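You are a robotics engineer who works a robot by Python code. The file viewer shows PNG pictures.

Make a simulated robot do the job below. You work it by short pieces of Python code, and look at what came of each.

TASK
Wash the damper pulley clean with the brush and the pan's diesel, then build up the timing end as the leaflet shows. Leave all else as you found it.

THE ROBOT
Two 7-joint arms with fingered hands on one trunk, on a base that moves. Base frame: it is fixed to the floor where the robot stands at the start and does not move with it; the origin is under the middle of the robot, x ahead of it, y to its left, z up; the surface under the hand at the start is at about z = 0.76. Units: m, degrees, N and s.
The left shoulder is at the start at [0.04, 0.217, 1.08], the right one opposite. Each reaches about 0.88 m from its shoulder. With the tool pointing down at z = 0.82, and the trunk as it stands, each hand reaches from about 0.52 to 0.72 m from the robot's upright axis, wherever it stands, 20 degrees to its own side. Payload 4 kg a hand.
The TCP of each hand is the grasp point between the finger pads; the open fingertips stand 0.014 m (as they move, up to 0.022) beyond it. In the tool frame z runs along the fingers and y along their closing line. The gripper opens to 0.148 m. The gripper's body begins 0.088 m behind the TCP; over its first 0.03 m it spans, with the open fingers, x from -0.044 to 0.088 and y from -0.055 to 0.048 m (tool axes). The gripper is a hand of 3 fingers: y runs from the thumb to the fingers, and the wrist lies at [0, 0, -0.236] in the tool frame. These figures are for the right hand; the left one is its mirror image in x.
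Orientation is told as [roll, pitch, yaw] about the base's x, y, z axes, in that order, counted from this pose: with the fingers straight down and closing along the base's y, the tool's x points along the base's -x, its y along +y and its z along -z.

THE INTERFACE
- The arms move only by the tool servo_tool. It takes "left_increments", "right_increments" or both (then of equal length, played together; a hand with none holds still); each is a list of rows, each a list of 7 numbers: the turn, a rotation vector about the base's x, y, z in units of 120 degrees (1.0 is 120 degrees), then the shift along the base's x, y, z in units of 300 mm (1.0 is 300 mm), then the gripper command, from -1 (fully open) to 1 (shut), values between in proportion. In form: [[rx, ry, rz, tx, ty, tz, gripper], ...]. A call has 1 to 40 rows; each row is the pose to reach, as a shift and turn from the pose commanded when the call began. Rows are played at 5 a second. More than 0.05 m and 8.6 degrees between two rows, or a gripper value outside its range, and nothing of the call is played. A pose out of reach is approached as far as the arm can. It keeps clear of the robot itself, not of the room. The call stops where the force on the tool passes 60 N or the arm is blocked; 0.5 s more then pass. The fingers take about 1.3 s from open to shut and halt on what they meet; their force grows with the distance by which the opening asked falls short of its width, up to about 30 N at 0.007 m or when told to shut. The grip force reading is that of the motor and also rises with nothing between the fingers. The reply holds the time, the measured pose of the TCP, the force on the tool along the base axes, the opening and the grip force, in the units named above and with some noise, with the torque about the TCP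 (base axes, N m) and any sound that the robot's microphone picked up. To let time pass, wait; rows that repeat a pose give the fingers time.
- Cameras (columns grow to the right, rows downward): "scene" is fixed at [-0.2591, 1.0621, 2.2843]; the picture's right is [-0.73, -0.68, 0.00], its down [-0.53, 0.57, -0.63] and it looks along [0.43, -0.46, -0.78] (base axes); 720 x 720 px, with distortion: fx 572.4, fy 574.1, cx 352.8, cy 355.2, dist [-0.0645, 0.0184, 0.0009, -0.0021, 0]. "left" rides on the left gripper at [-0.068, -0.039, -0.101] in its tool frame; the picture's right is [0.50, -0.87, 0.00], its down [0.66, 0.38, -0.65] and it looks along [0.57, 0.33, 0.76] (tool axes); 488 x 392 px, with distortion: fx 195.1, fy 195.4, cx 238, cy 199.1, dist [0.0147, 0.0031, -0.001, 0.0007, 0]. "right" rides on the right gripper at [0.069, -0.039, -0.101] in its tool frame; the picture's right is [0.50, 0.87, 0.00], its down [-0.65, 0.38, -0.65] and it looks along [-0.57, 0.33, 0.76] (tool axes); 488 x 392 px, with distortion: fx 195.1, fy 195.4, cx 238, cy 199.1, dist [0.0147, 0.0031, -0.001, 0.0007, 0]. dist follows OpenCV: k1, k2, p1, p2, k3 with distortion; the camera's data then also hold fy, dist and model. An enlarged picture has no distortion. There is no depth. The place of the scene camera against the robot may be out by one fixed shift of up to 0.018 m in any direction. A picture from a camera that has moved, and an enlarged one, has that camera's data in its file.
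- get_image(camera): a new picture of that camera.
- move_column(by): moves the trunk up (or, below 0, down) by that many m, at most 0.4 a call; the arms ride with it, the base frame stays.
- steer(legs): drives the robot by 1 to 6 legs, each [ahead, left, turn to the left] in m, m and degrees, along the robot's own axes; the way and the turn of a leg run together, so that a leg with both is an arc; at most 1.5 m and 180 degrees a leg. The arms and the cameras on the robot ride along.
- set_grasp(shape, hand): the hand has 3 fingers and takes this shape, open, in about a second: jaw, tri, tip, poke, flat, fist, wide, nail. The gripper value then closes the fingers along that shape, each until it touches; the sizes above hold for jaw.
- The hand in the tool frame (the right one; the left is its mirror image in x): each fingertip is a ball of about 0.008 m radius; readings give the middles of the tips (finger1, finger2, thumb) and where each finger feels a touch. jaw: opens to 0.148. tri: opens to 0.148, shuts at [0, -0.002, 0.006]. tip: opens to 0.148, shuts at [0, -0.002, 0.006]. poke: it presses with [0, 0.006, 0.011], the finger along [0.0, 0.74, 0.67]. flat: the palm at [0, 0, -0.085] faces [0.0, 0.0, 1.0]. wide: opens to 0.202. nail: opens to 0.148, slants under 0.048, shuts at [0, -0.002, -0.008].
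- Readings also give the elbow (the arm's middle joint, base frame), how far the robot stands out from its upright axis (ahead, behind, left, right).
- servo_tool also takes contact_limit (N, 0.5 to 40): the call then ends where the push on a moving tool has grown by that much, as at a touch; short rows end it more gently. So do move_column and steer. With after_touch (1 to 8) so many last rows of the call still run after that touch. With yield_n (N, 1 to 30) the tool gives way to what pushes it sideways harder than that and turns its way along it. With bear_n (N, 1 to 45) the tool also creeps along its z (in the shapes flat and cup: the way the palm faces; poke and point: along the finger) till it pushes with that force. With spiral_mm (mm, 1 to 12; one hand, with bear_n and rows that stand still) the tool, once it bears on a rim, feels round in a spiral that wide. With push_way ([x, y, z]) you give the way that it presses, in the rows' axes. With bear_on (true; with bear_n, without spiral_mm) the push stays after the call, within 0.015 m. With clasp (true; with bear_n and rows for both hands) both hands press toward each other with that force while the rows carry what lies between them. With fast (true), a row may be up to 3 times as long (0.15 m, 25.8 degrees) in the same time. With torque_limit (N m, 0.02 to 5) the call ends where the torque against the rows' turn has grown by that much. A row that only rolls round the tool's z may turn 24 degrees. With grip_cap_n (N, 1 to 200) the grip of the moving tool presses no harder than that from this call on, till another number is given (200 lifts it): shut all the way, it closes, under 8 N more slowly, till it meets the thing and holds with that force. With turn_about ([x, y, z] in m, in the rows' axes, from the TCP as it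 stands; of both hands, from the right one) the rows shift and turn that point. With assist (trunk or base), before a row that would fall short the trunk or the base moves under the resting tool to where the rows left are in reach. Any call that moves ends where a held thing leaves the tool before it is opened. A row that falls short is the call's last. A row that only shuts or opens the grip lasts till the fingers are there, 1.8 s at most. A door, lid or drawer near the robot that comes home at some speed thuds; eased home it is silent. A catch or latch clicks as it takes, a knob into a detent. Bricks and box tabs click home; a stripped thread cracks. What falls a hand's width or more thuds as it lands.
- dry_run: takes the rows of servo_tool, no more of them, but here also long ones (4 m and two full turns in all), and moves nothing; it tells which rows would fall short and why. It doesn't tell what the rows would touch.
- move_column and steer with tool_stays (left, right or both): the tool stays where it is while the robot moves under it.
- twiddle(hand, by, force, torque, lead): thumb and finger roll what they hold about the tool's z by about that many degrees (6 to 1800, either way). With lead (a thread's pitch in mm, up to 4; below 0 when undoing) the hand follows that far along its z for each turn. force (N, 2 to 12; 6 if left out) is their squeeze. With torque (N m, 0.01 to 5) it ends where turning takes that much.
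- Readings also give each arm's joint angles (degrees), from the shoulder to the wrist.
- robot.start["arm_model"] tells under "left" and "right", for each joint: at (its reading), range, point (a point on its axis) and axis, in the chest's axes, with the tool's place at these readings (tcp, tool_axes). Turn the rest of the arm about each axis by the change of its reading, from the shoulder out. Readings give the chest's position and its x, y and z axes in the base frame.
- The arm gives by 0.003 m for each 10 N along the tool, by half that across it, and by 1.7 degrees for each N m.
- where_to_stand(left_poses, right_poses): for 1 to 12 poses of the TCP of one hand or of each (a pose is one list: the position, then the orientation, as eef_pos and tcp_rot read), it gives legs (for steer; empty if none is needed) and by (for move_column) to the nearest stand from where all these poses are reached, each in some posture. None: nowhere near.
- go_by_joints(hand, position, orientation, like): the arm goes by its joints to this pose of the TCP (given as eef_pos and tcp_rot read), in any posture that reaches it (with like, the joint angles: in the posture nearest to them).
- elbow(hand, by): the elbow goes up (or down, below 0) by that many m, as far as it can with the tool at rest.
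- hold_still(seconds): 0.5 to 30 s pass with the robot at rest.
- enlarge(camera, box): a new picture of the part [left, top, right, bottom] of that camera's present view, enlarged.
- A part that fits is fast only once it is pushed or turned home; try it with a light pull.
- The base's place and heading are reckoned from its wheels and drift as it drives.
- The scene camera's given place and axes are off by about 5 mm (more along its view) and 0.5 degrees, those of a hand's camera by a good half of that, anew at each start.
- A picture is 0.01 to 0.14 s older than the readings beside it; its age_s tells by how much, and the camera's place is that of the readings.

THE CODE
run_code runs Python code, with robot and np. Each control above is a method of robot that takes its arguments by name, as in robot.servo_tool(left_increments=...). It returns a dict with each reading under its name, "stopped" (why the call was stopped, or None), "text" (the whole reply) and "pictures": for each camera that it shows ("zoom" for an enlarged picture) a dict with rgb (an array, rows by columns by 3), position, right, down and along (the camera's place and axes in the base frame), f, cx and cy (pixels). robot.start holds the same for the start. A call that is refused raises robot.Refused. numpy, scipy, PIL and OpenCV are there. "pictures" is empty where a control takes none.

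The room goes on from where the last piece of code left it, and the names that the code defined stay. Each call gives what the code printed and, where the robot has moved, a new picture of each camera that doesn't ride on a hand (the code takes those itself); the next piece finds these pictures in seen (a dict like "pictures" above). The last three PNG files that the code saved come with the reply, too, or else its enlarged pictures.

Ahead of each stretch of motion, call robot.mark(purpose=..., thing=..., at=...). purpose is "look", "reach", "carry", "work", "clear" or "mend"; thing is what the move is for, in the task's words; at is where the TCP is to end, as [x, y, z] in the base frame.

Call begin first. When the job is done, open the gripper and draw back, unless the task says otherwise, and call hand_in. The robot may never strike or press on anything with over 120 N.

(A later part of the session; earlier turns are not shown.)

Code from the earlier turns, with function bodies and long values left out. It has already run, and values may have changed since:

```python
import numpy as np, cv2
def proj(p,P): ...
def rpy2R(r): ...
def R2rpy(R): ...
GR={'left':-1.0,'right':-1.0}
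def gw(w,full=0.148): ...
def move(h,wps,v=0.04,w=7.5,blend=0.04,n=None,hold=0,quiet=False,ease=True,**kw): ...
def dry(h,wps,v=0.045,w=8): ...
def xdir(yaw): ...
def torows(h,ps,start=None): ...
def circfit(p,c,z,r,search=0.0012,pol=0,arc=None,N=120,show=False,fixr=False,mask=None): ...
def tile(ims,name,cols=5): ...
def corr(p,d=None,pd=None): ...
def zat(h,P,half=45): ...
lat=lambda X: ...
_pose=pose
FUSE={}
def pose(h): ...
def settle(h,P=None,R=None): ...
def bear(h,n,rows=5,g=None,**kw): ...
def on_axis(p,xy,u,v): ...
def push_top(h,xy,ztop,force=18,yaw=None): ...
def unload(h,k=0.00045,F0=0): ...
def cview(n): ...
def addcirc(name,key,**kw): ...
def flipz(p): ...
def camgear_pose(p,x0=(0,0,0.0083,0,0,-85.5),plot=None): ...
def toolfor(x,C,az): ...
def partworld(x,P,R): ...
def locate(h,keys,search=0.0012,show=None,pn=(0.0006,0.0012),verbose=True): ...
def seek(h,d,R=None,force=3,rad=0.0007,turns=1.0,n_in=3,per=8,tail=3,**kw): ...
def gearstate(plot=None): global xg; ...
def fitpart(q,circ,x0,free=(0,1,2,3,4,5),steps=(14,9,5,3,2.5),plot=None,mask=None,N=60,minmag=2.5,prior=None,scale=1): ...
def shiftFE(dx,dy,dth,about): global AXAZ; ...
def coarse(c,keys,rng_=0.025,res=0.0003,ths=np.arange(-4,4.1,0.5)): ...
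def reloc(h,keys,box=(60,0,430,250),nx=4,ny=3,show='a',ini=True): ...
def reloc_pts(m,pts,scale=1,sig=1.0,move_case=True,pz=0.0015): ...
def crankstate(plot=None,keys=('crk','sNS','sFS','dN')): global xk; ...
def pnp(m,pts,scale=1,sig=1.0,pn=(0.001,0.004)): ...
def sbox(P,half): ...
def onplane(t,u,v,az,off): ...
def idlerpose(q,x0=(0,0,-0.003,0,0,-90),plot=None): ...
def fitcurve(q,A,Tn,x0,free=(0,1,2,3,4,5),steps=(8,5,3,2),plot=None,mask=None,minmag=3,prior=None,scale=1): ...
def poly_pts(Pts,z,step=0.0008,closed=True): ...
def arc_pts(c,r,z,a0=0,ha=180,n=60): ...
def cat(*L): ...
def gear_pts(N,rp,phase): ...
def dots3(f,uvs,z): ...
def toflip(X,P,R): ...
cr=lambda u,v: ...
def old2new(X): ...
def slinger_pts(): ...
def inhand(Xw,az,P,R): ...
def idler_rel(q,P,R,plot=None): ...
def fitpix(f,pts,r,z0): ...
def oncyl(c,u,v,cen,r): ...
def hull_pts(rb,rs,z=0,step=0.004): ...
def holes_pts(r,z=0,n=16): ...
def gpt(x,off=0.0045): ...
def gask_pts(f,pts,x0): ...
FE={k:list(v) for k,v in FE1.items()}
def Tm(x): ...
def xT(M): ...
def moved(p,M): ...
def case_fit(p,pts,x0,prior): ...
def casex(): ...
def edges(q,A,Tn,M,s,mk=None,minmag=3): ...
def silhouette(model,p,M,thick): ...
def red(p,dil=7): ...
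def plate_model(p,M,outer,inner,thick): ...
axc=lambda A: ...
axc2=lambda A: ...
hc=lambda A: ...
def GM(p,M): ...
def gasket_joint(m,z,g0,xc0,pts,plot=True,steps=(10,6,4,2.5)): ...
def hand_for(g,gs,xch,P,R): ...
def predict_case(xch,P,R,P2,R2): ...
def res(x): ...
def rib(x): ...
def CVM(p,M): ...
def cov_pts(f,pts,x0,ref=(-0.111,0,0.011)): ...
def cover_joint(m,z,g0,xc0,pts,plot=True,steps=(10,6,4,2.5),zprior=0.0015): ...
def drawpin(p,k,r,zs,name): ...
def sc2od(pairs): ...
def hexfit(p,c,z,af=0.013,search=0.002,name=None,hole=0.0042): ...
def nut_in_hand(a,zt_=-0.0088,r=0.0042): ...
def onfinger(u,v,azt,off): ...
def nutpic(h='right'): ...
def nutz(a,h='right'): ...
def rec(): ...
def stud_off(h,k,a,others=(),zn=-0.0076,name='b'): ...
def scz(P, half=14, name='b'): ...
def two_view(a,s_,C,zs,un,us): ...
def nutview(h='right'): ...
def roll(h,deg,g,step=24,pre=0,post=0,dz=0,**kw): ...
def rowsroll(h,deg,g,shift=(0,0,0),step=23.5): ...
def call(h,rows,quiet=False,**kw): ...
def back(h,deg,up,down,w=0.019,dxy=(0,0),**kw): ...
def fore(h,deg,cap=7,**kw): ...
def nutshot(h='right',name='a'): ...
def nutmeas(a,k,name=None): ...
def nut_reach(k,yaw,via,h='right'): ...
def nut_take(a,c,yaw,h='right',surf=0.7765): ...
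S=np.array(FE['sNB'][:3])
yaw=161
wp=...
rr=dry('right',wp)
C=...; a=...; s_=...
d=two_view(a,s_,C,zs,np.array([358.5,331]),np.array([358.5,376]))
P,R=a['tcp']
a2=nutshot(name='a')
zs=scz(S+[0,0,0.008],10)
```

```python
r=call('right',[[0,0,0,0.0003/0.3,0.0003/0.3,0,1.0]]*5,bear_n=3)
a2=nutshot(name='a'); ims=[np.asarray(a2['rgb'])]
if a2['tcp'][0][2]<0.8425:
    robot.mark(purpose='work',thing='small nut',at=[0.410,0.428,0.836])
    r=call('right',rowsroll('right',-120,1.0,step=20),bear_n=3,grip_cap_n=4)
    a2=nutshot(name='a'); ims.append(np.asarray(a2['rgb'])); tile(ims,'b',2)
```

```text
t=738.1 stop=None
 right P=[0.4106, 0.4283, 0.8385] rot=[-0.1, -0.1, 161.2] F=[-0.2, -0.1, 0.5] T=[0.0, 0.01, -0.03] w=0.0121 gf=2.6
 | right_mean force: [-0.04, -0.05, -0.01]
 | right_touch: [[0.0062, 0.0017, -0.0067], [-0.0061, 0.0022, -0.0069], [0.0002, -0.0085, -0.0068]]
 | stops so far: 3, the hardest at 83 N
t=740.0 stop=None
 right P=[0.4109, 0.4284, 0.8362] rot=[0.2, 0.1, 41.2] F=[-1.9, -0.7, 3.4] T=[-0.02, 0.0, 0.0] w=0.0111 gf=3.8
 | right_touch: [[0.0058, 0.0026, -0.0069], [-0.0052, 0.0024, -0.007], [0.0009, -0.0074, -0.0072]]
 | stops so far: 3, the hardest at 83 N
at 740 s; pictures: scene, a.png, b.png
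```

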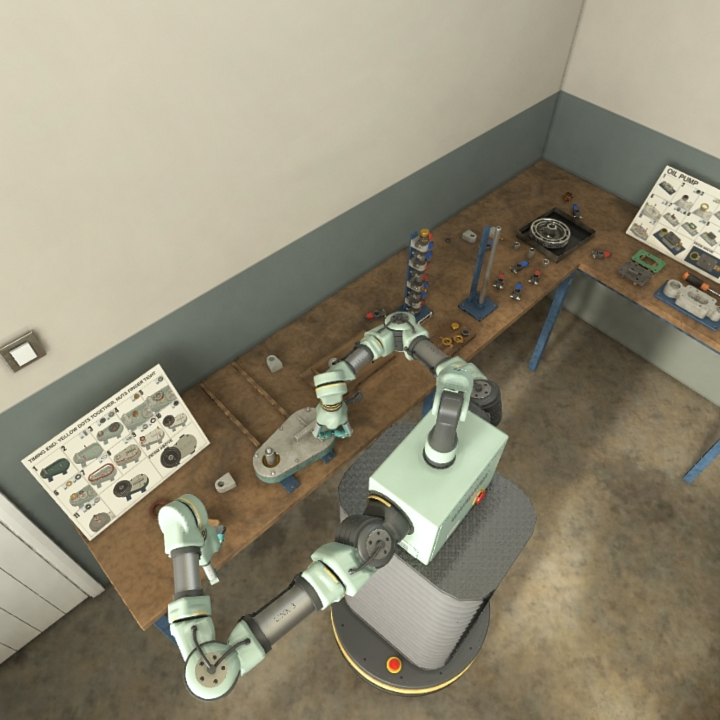

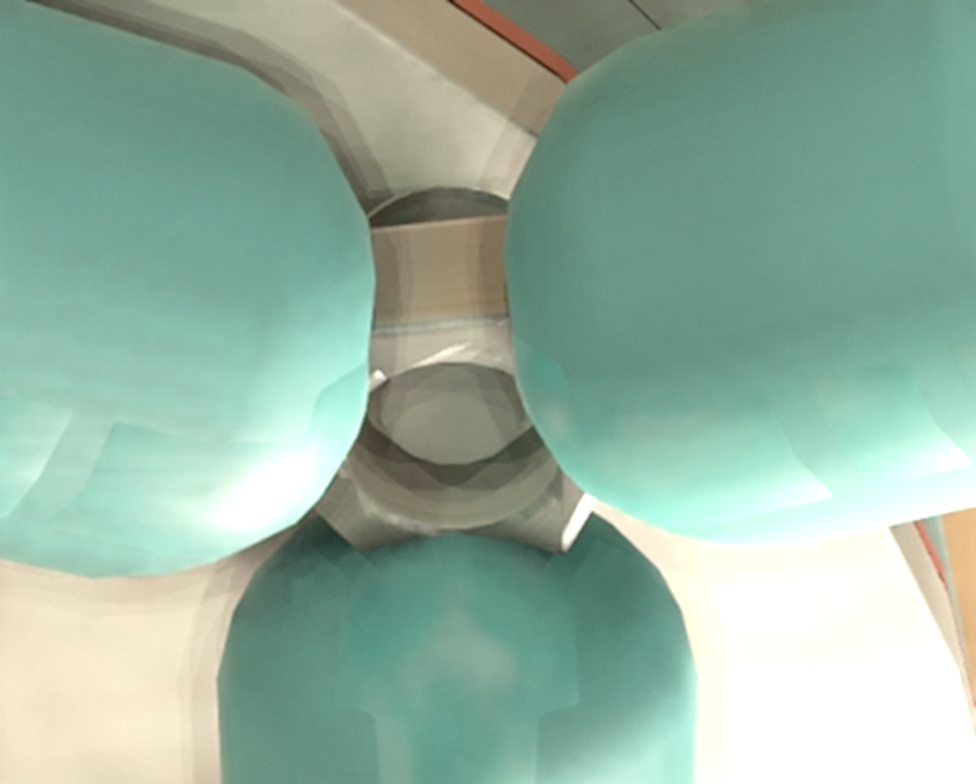

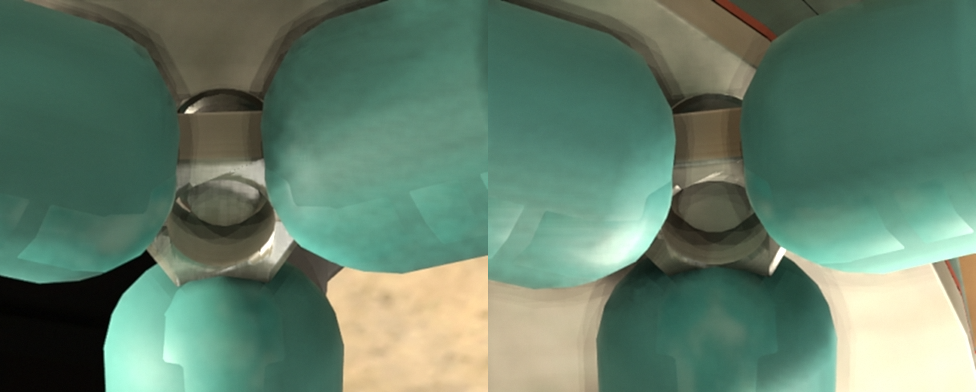

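```python
def orbit(h,turns,e=0.0055,w=0.018,per=10,dz=0.0,dxy=(0,0),th0=0,z0=0.0,**kw):
    g=gw(w); rows=[[0,0,0,dxy[0]/0.3,dxy[1]/0.3,z0/0.3,g]]; n=int(turns*per)
    for k in range(1,n+1):
        rr=e*min(1,k/2,(n+1-k)/2); a=np.radians(th0+360*k/per)
        rows.append([0,0,0,float((dxy[0]+rr*np.cos(a))/0.3),float((dxy[1]+rr*np.sin(a))/0.3),float((z0+dz*k/n)/0.3),g])
    rows.append([0,0,0,dxy[0]/0.3,dxy[1]/0.3,(z0+dz)/0.3,g]); return call(h,rows,**kw)
r=orbit('right',2,dxy=(-0.0004,0),z0=0.0005,grip_cap_n=10,contact_limit=15)
a2=nutshot(name='a')
```

```text
t=745.5 stop=None
 right P=[0.4097, 0.4283, 0.8353] rot=[0.3, 0.1, 41.5] F=[-0.7, -0.3, -0.2] T=[0.02, 0.01, -0.01] w=0.0183 gf=0.0
 | stops so far: 3, the hardest at 83 N
at 745 s; pictures: scene, a.png
```

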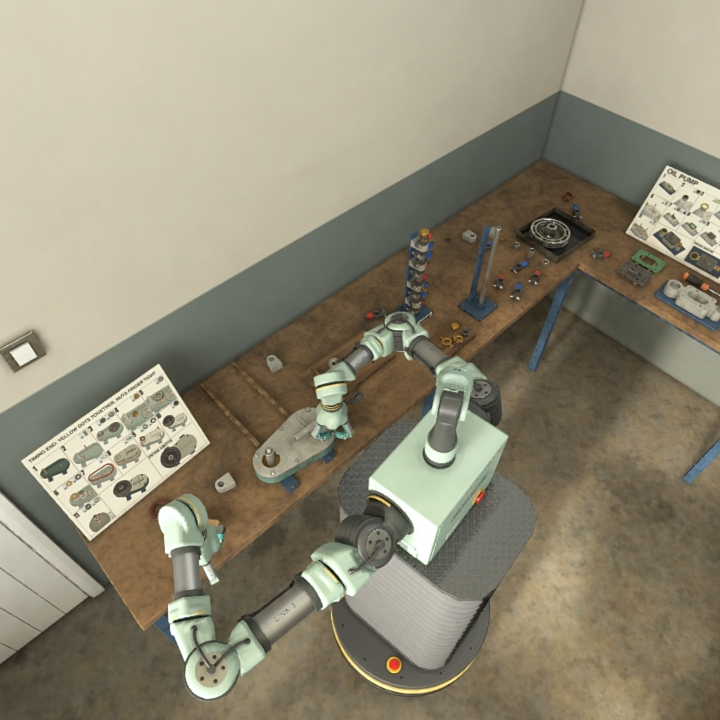

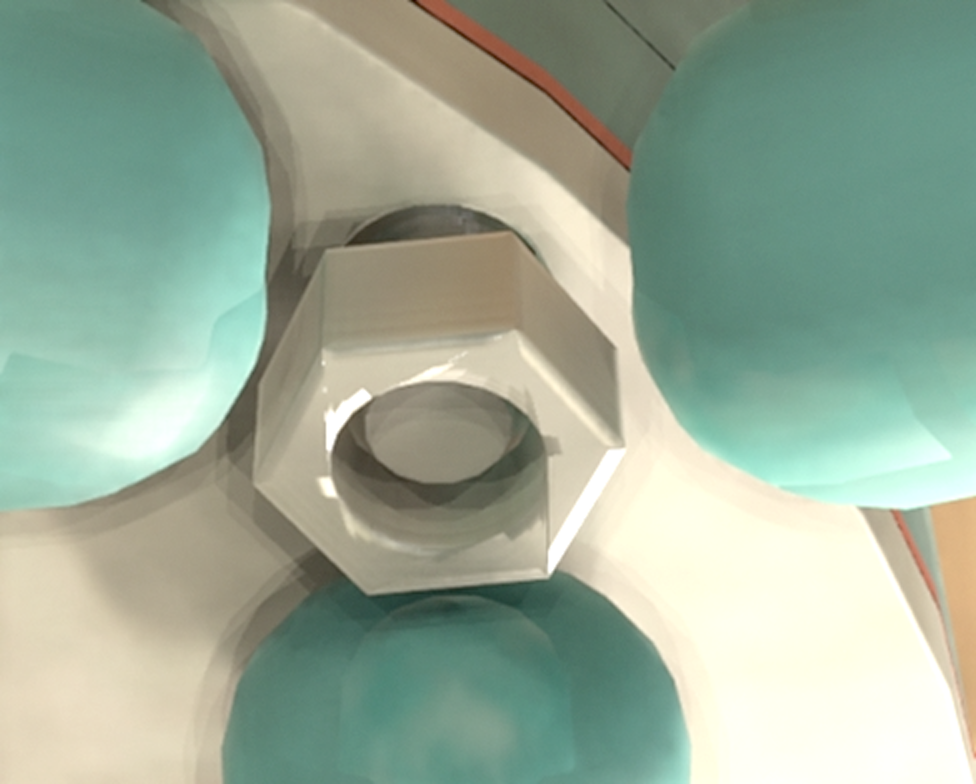

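```python
g=gw(0.014); e=0.006
def orow(a,rr,g,z=0,o=(0,0)): return [0,0,0,float((rr*np.cos(np.radians(a))-o[0])/0.3),float((rr*np.sin(np.radians(a))-o[1])/0.3),z/0.3,g]
# finger at azimuth 71 touches while the hand is displaced toward 251
rows=[orow(190,0.002,g,0.001),orow(200,e,g,0.001),orow(225,e,g,0.001),orow(250,e,g,0.001),orow(275,e,g,0.001)]
r=call('right',rows,contact_limit=15); print(r['right_fingertips']); a2=nutshot(name='a')
```

```text
t=747.1 stop=None
 right P=[0.4104, 0.4231, 0.8381] rot=[0.4, 0.2, 41.6] F=[0.3, 4.2, 0.7] T=[-0.02, -0.01, 0.01] w=0.0146 gf=0.0
 | right_touch: [-, [-0.009, 0.0059, -0.0057], -]
 | stops so far: 3, the hardest at 83 N
[[0.0131, 0.0066, -0.008], [-0.0135, 0.0101, -0.0082], [-0.0004, -0.0149, -0.0073]]
at 747 s; pictures: scene, a.png
```

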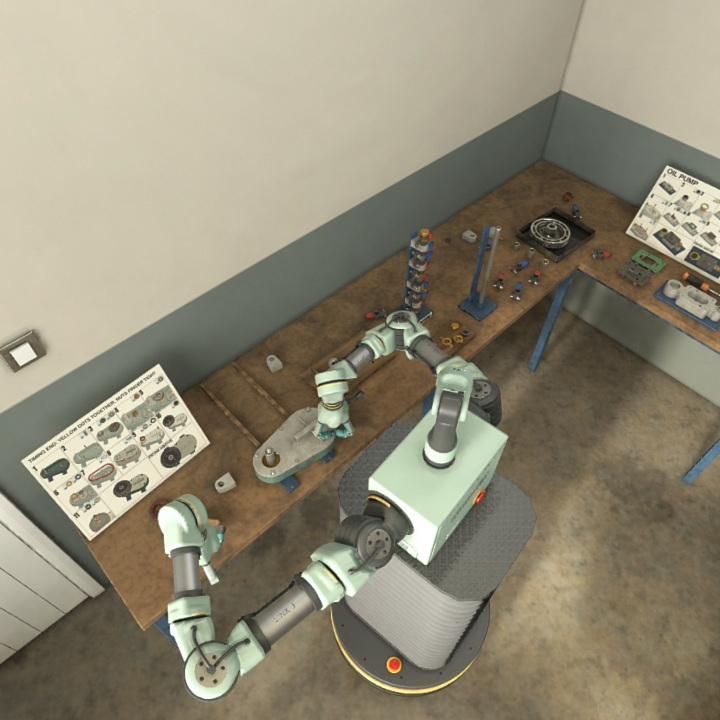

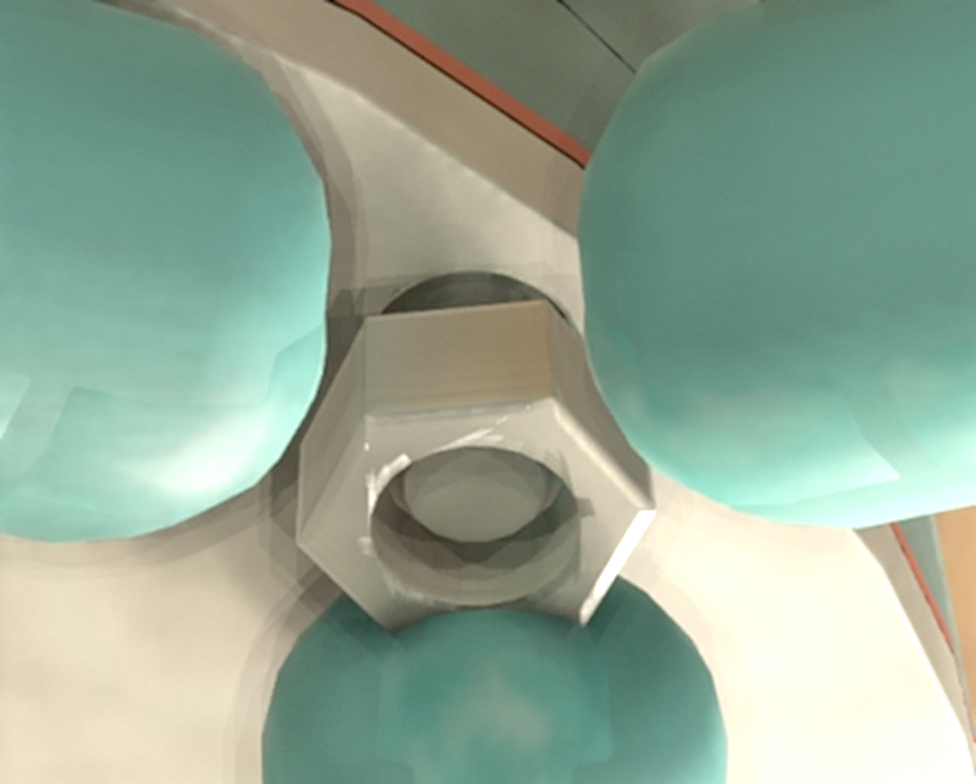

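```python
def back(h,deg,up,down,w=0.019,dxy=(0,0),pre=(0,0),**kw):
    g=gw(w); s=np.r_[pre[0],pre[1],up]; rows=[[0,0,0,0,0,0,g]]*(GR[h]>0.9)+[[0,0,0,*map(float,s/0.3),g]]+rowsroll(h,deg,g,s)
    rows+=[rows[-1][:3]+[(pre[0]+dxy[0])/0.3,(pre[1]+dxy[1])/0.3,(up-down)/0.3,g]]
    return call(h,rows,**kw)
def fore(h,deg,cap=7,step=23.5,**kw):
    return call(h,[[0,0,0,0,0,0,1.0]]+rowsroll(h,-deg,1.0,step=step),grip_cap_n=cap,**kw)
r=back('right',246,0.005,0.005,pre=(-0.0005,0.0058)); print(r['right_joint angles']); a2=nutshot(name='a'); ims=[np.asarray(a2['rgb'])]
r=fore('right',300); print(r['right_joint angles'])
r=back('right',300,0.0055,0.0055); a2=nutshot(name='a'); ims.append(np.asarray(a2['rgb'])); tile(ims,'b',2)
```

```text
t=750.3 stop=None
 right P=[0.4122, 0.428, 0.8361] rot=[-0.4, 0.2, -72.6] F=[-0.4, 0.3, -0.6] T=[0.0, 0.0, -0.01] w=0.0189 gf=0.1
 | stops so far: 3, the hardest at 83 N
[102.4, 19.7, -120.6, 118.6, -111.7, 72.0, -122.6]
t=754.4 stop=None
 right P=[0.411, 0.4286, 0.8384] rot=[-0.1, 0.8, -13.0] F=[2.3, 2.9, 2.4] T=[0.04, 0.03, 0.02] w=0.0097 gf=7.1
 | right_touch: [[0.0045, 0.0055, -0.0025], [-0.007, 0.0028, -0.0029], [0.0013, -0.0066, -0.0041]]
 | stops so far: 3, the hardest at 83 N
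[68.7, 24.8, -77.3, 118.5, -150.5, 127.4, 146.5]
t=758.7 stop=None
 right P=[0.413, 0.4277, 0.838] rot=[-1.0, -0.1, -72.8] F=[0.5, 0.2, -0.4] T=[0.06, -0.02, -0.02] w=0.0183 gf=0.1
 | stops so far: 3, the hardest at 83 N
at 759 s; pictures: scene, a.png, b.png
```

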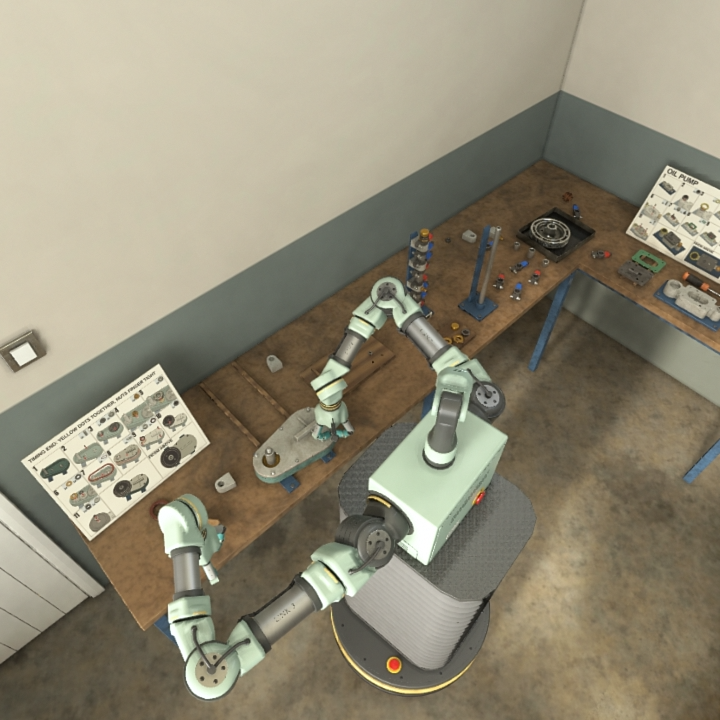

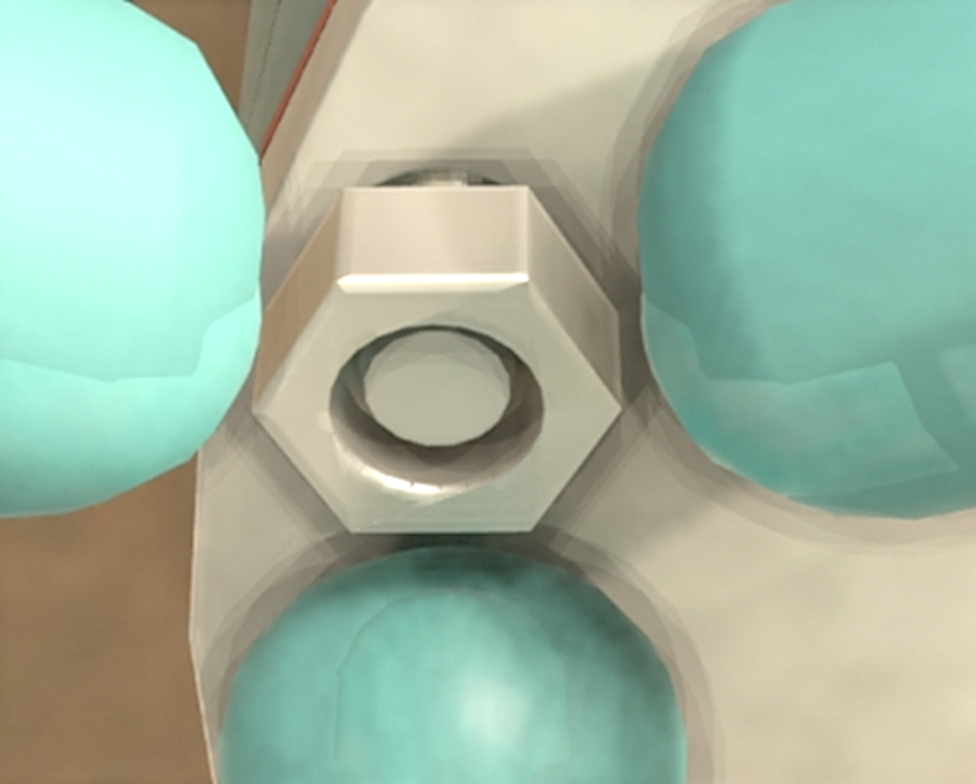

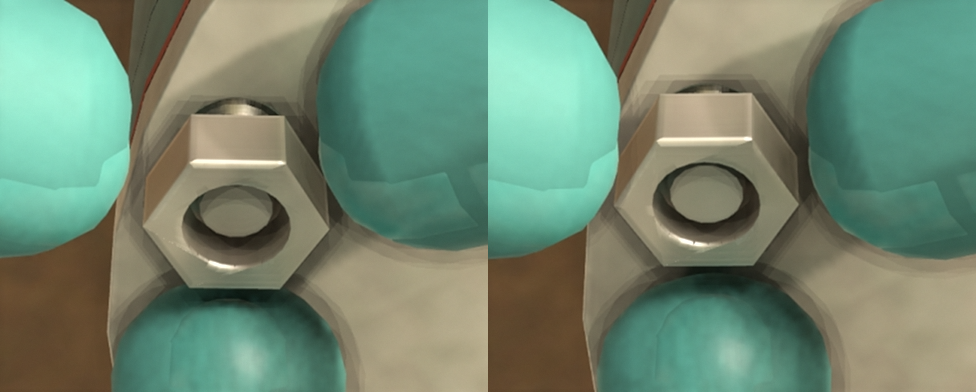

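```python
def studpx(a,k=None):
    """the stud's top in the picture, found by its size; returns its place in the tool frame for an assumed centred hand"""
    c=corr(a); P,R=a['tcp']; best=None
    for zt_ in (-0.004,-0.007,-0.010):
        for lat in (-0.001,0.001):
            C=P+R@[0.5*lat,0.866*lat-0.0009,zt_]
            try: s_,r_,q_=circfit(c,C,C[2],0.003,0.0011)
            except Exception: continue
            if abs(r_-0.00298)<0.0002 and (best is None or q_>best[2]): best=(s_,r_,q_)
    u=np.ravel(proj(c,best[0][None]))*2+0.5; return u,best[2]
def stroke(h,deg,cap=7,d=(0,0,0),dyaw=0,step=23.5,**kw):
    P,R=_pose(h); FUSE.pop(h,None); y=R2rpy(R)[2]+dyaw; P2=P+np.array(d); n=int(np.ceil(abs(deg)/step))
    ps=[(P2,rpy2R([0,0,y]),GR[h]),(P2,rpy2R([0,0,y]),1.0)]+[(P2,rpy2R([0,0,y-deg*k/n]),1.0) for k in range(1,n+1)]
    return call(h,torows(h,ps),grip_cap_n=cap,**kw)
def fixd(a,ytarget=435,xt=452):
    u,q=studpx(a); y=R2rpy(a['tcp'][1])[2]; lat=xdir(y-150-90)      # the picture's right
    d=lat*(u[0]-xt)/25e3+np.r_[0,0,(u[1]-ytarget)/15.6e3*0.8]; print('   stud px',u.round(0),q,'fix mm',(d*1e3).round(1)); return np.clip(d,-0.003,0.003)
ims=[]
for i in range(2):
    r=stroke('right',300,d=fixd(a2))
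    r=back('right',300,0.0055,0.0055); a2=nutshot(name='a'); ims.append(np.asarray(a2['rgb']))
tile(ims,'b',2); fixd(a2)
```

```text
stud px [437. 385.] 0.7 fix mm [-0.4 -0.4 -2.6]
t=762.4 stop=None
 right P=[0.4109, 0.4282, 0.8357] rot=[0.1, 0.2, -13.0] F=[0.6, 5.1, 1.2] T=[-0.04, 0.03, 0.0] w=0.0095 gf=6.8
 | right_touch: [[0.007, 0.0043, -0.0057], [-0.006, 0.0035, -0.006], [0.0, -0.0057, -0.0051]]
 | stops so far: 3, the hardest at 83 N
t=767.6 stop=None
 right P=[0.4097, 0.4281, 0.8358] rot=[-0.2, 0.1, -72.5] F=[0.1, -0.2, 0.1] T=[-0.01, -0.01, -0.05] w=0.0182 gf=0.1
 | stops so far: 3, the hardest at 83 N
   stud px [459. 449.] 0.93 fix mm [0.2 0.2 0.7]
t=771.4 stop=None
 right P=[0.4103, 0.4284, 0.837] rot=[0.2, 0.0, -13.2] F=[0.8, 3.2, 1.1] T=[0.01, 0.0, 0.01] w=0.0086 gf=7.4
 | right_touch: [[0.004, 0.0056, -0.0026], [-0.0074, 0.002, -0.003], [0.0012, -0.0062, -0.003]]
 | stops so far: 3, the hardest at 83 N
t=776.0 stop=None
 right P=[0.4109, 0.4283, 0.8367] rot=[0.1, 0.1, -72.5] F=[-0.3, -1.0, -0.1] T=[0.0, 0.03, -0.01] w=0.0177 gf=0.1
 | stops so far: 3, the hardest at 83 N
   stud px [468. 430.] 0.97 fix mm [ 0.4  0.5 -0.3]
at 776 s; pictures: scene, a.png, b.png
```

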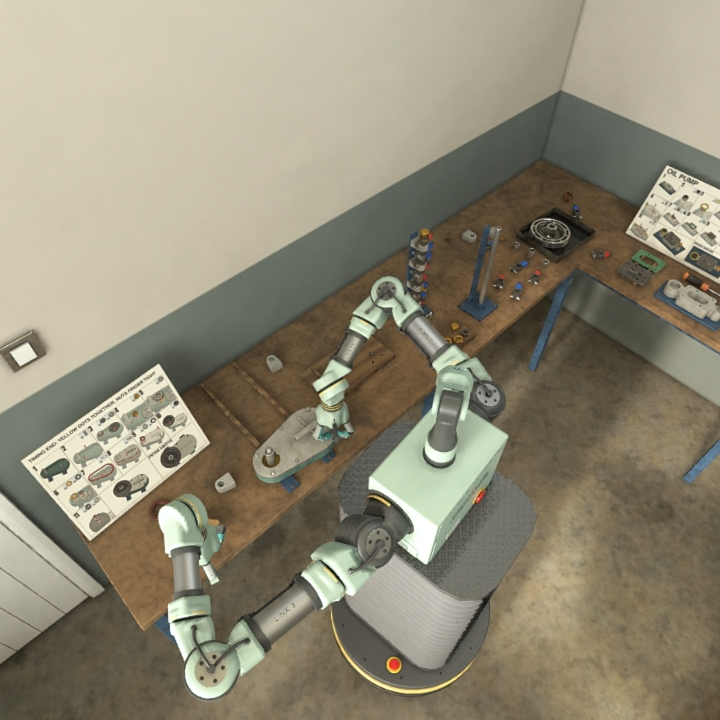

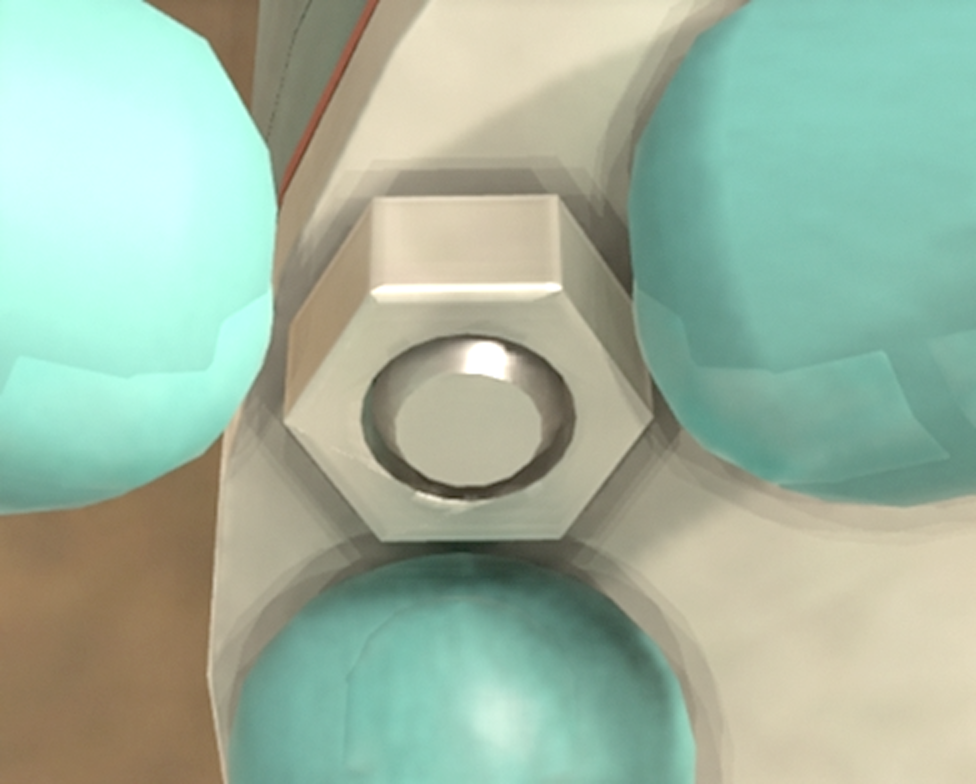

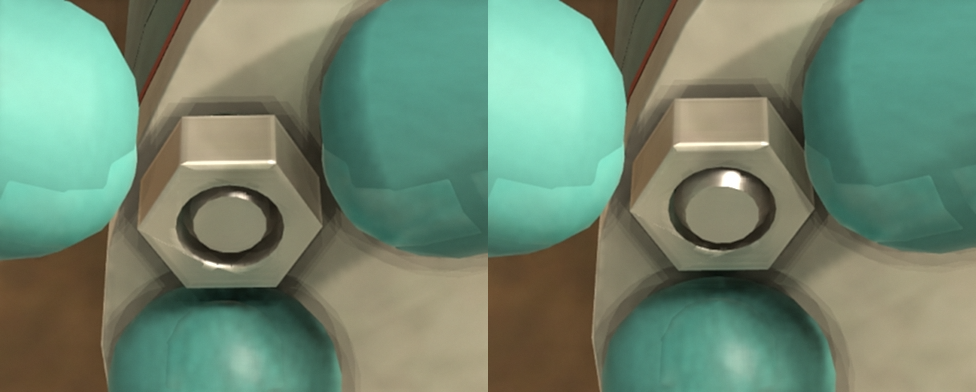

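```python
r=stroke('right',300,d=fixd(a2,452))
a3=nutshot(name='b')
r=back('right',300,0.0055,0.0055); a2=nutshot(name='a'); fixd(a2)
```

```text
stud px [468. 430.] 0.97 fix mm [ 0.4  0.5 -1.1]
t=779.7 stop=None
 right P=[0.4114, 0.4281, 0.8361] rot=[0.0, -0.2, -13.5] F=[-0.5, -1.2, 3.0] T=[0.02, -0.01, 0.03] w=0.0084 gf=7.3
 | right_touch: [[0.0049, 0.0037, -0.0043], [-0.0062, 0.002, -0.0028], [0.0011, -0.0075, -0.0043]]
 | stops so far: 3, the hardest at 83 N
t=784.1 stop=None
 right P=[0.4108, 0.43, 0.8335] rot=[-0.1, 0.1, -72.6] F=[-0.9, 0.0, 0.4] T=[-0.01, 0.0, -0.01] w=0.0183 gf=0.1
 | stops so far: 3, the hardest at 83 N
   stud px [458. 472.] 0.95 fix mm [0.2 0.2 1.9]
at 784 s; pictures: scene, b.png, a.png
```

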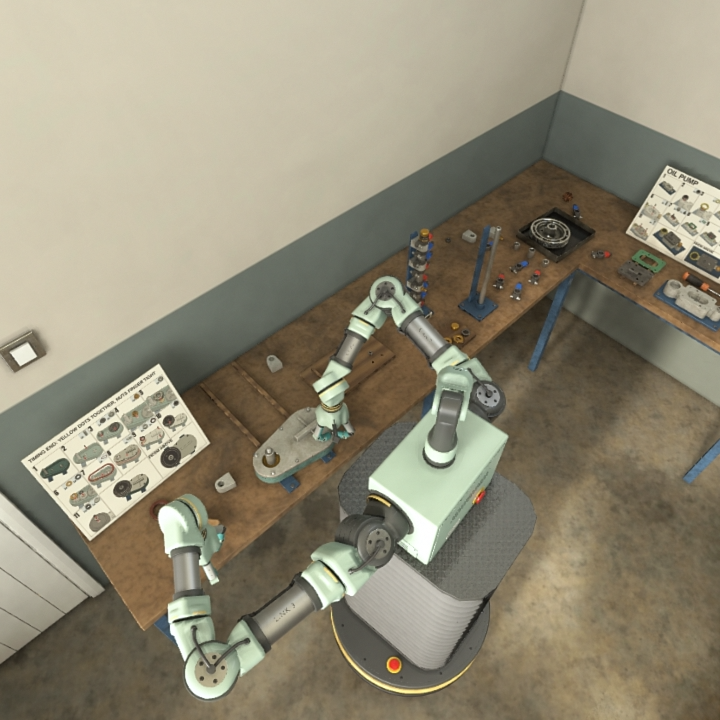

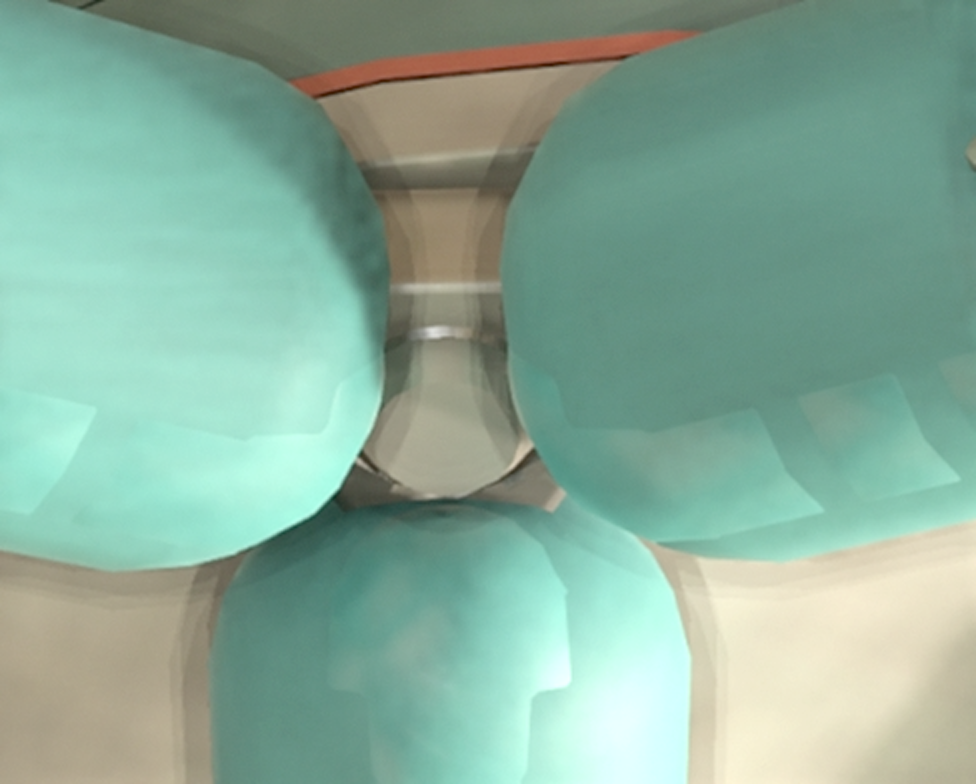

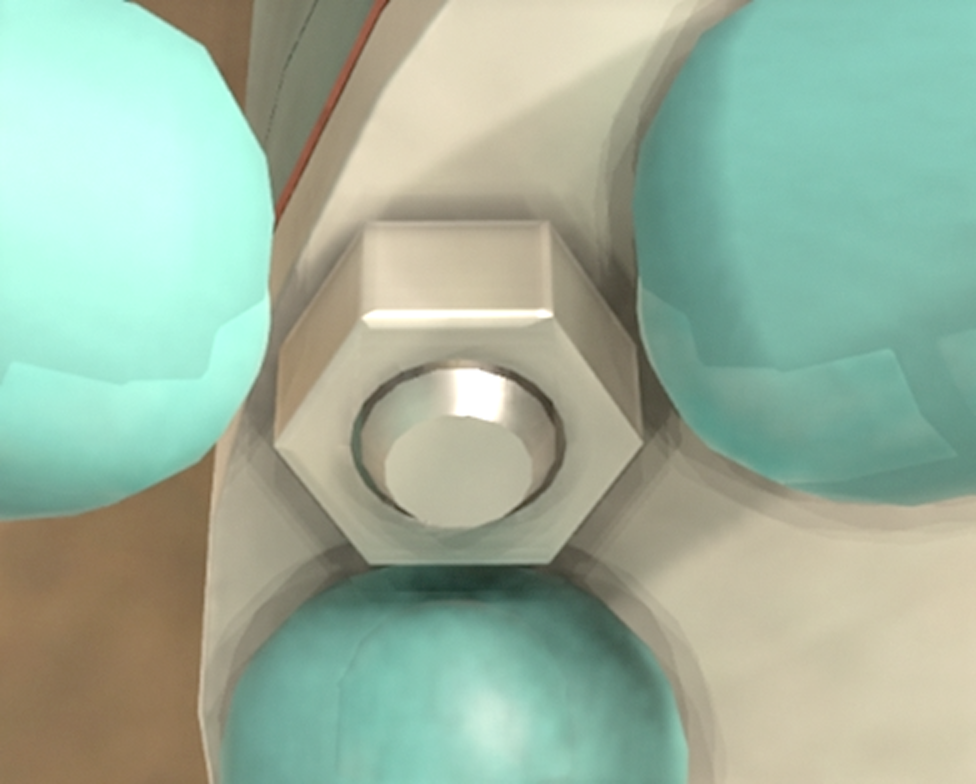

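```python
ims=[]
r=stroke('right',90,d=fixd(a2,458)); ims.append(np.asarray(nutshot(name='b')['rgb']))
def front(a):
    """slope of the nut's near upper edge between the fingers, in degrees of lag"""
    im=cv2.GaussianBlur(np.asarray(a['rgb']).astype(np.float32).mean(2),(0,0),0.7); best=None
    for an in np.arange(-32,33,1.0):
        xs=np.arange(205,246); t=np.tan(np.radians(an))*0.8
        ys=np.arange(60,175)[:,None]+t*(xs-225)[None]; v=cv2.remap(im,np.broadcast_to(xs,ys.shape).astype(np.float32),ys.astype(np.float32),cv2.INTER_LINEAR).mean(1)
        s=np.sort(np.abs(v[2:]-v[:-2]))[-6:].sum()
        if best is None or s>best[0]: best=(s,an)
    return -best[1]
for i in range(4):
    r=call('right',rowsroll('right',-25,1.0,step=12.5)); a3=nutshot(name='b'); ims.append(np.asarray(a3['rgb'])); lag=front(a3); print('   lag',lag)
    if abs(lag)>8: break
tile(ims,'a',3)
```

```text
stud px [458. 472.] 0.95 fix mm [0.2 0.2 0.7]
t=786.4 stop=None
 right P=[0.4113, 0.4277, 0.8372] rot=[0.2, -0.2, -163.0] F=[-0.8, -1.6, 0.6] T=[0.01, -0.01, 0.01] w=0.0084 gf=6.8
 | right_touch: [[0.0047, 0.0036, -0.002], [-0.006, 0.0033, -0.0022], [0.0, -0.006, -0.0038]]
 | stops so far: 3, the hardest at 83 N
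t=787.4 stop=None
 right P=[0.4108, 0.428, 0.838] rot=[0.1, -0.3, 172.2] F=[-2.0, -0.6, 3.9] T=[0.01, 0.01, 0.02] w=0.0067 gf=6.7
 | stops so far: 3, the hardest at 83 N
   lag 5.0
t=788.4 stop=stopped in row 2 (right hand): the held thing left the tool; the commanded pose is now the measured one
 right P=[0.4108, 0.4288, 0.8382] rot=[0.7, 0.1, 164.1] F=[-3.1, 1.8, 1.9] T=[0.0, 0.0, -0.01] w=0.0038 gf=7.0
 | right_touch: [-, [-0.0025, 0.0023, -0.0039], [-0.0014, -0.0029, -0.0028]]
 | stops so far: 3, the hardest at 83 N
   lag 15.0
at 788 s; pictures: scene, b.png, a.png
```

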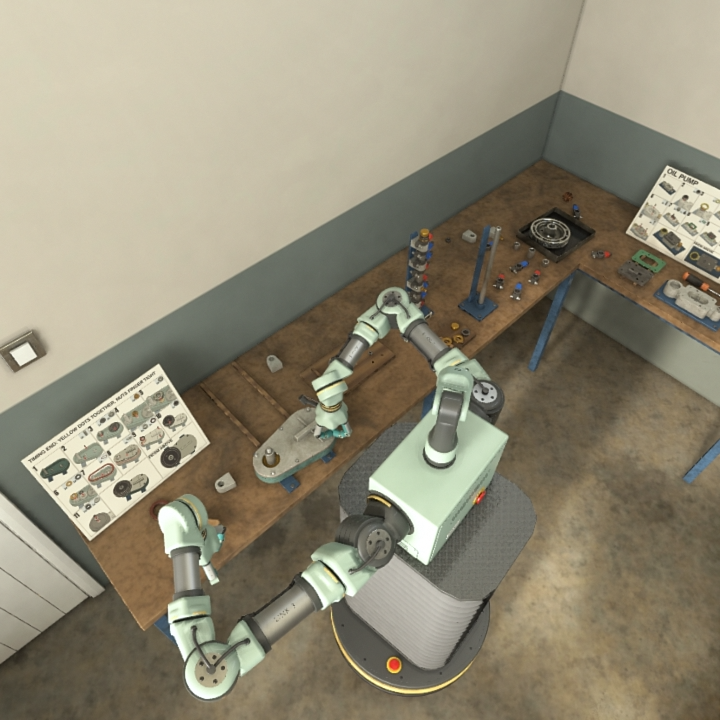

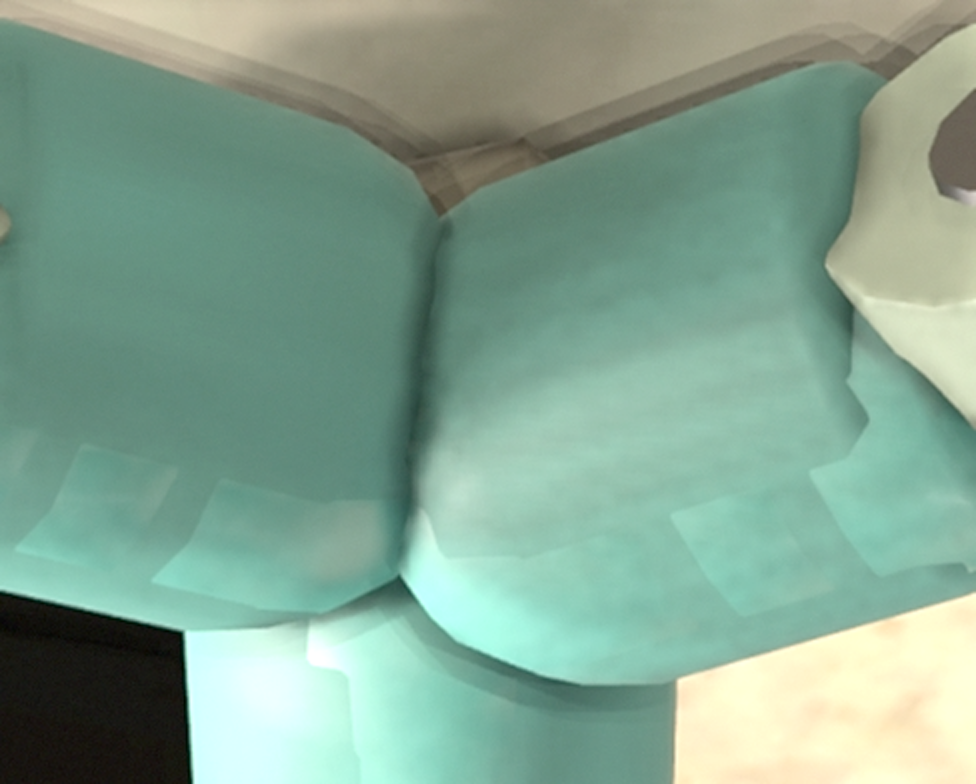

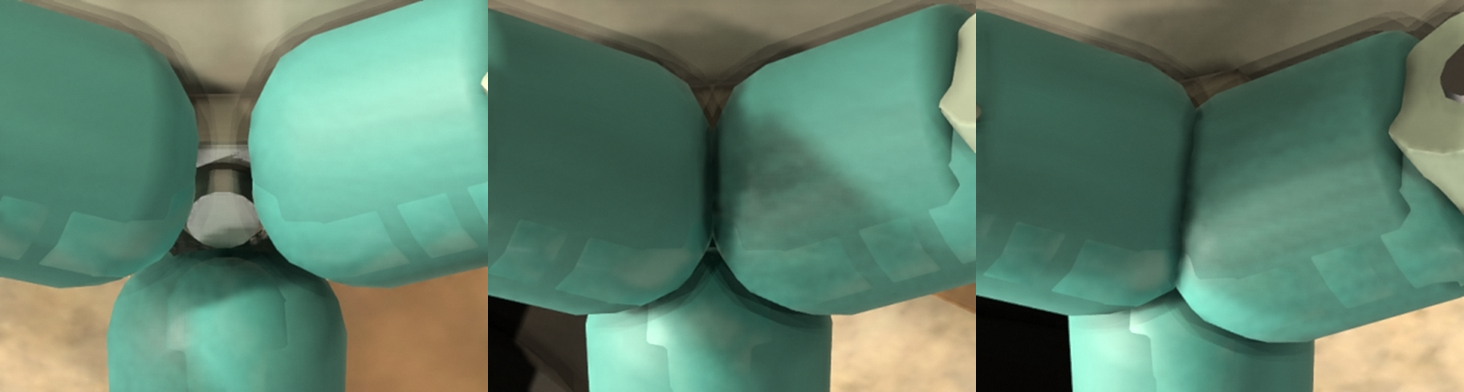

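```python
g=gw(0.019)
r=call('right',[[0,0,0,0,0,0,g],[0,0,8/120,0,0,-0.001/0.3,g],[0,0,15/120,0,0,-0.003/0.3,g]])
a2=nutshot(name='a'); fixd(a2,462); print(front(a2))
```

```text
t=791.3 stop=None
 right P=[0.4106, 0.4288, 0.8355] rot=[0.5, 0.2, 179.4] F=[0.6, 0.8, -0.6] T=[0.01, 0.02, 0.05] w=0.0182 gf=0.1
 | stops so far: 3, the hardest at 83 N
   stud px [459. 450.] 0.93 fix mm [ 0.1 -0.2 -0.6]
22.0
at 791 s; pictures: scene, a.png
```

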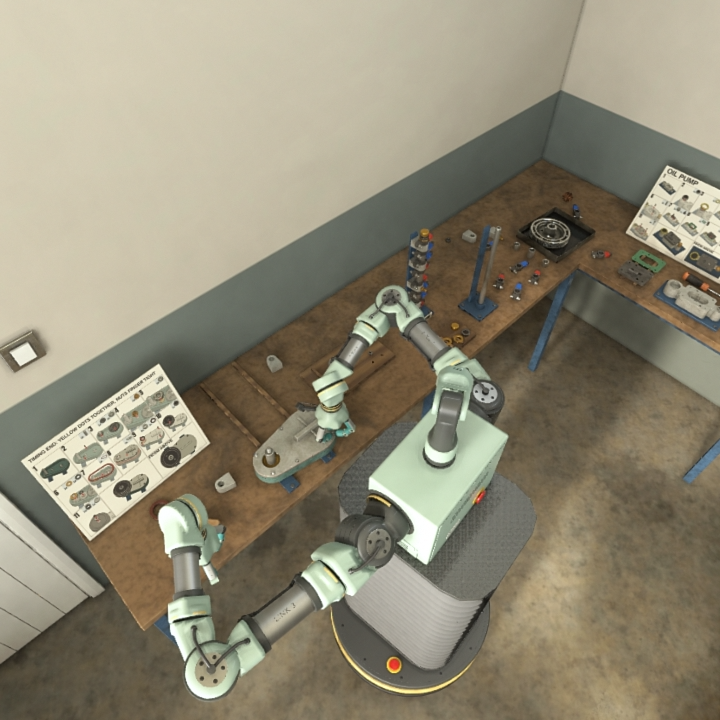

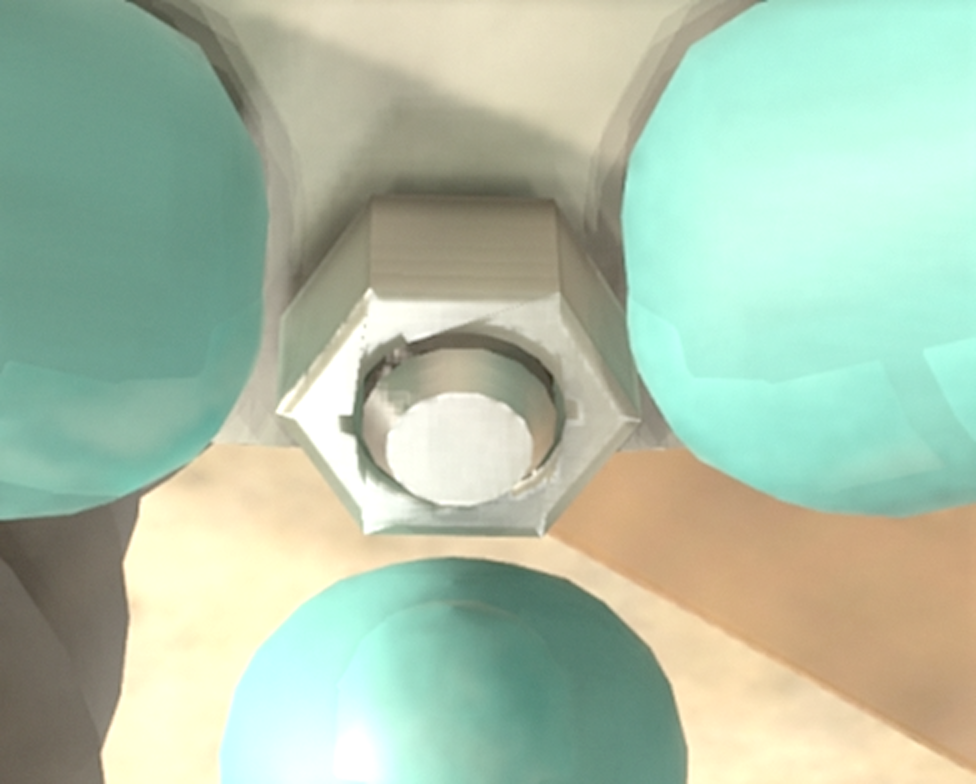

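```python
r=stroke('right',40,cap=5,d=fixd(a2,464),dyaw=-1.5,step=13.4); a3=nutshot(name='b')
r=call('right',[[0,0,0,0,0,0,g],[0,0,0,0,0,0.002/0.3,g]]); a2=nutshot(name='a')
```

```text
stud px [459. 450.] 0.93 fix mm [ 0.1 -0.2 -0.7]
t=793.3 stop=None
 right P=[0.4108, 0.4285, 0.8375] rot=[0.3, 0.0, 138.2] F=[0.3, -1.1, 12.6] T=[0.03, -0.05, 0.01] w=0.0046 gf=5.6
 | right_touch: [[0.0042, 0.0015, -0.0028], [-0.0031, 0.0024, -0.0023], [-0.0005, -0.0024, -0.0039]]
 | stops so far: 3, the hardest at 83 N
t=794.7 stop=None
 right P=[0.4108, 0.4292, 0.8364] rot=[0.4, -0.1, 138.1] F=[-1.1, 0.2, 0.2] T=[0.0, -0.01, 0.01] w=0.0194 gf=0.0
 | stops so far: 3, the hardest at 83 N
at 795 s; pictures: scene, b.png, a.png
```

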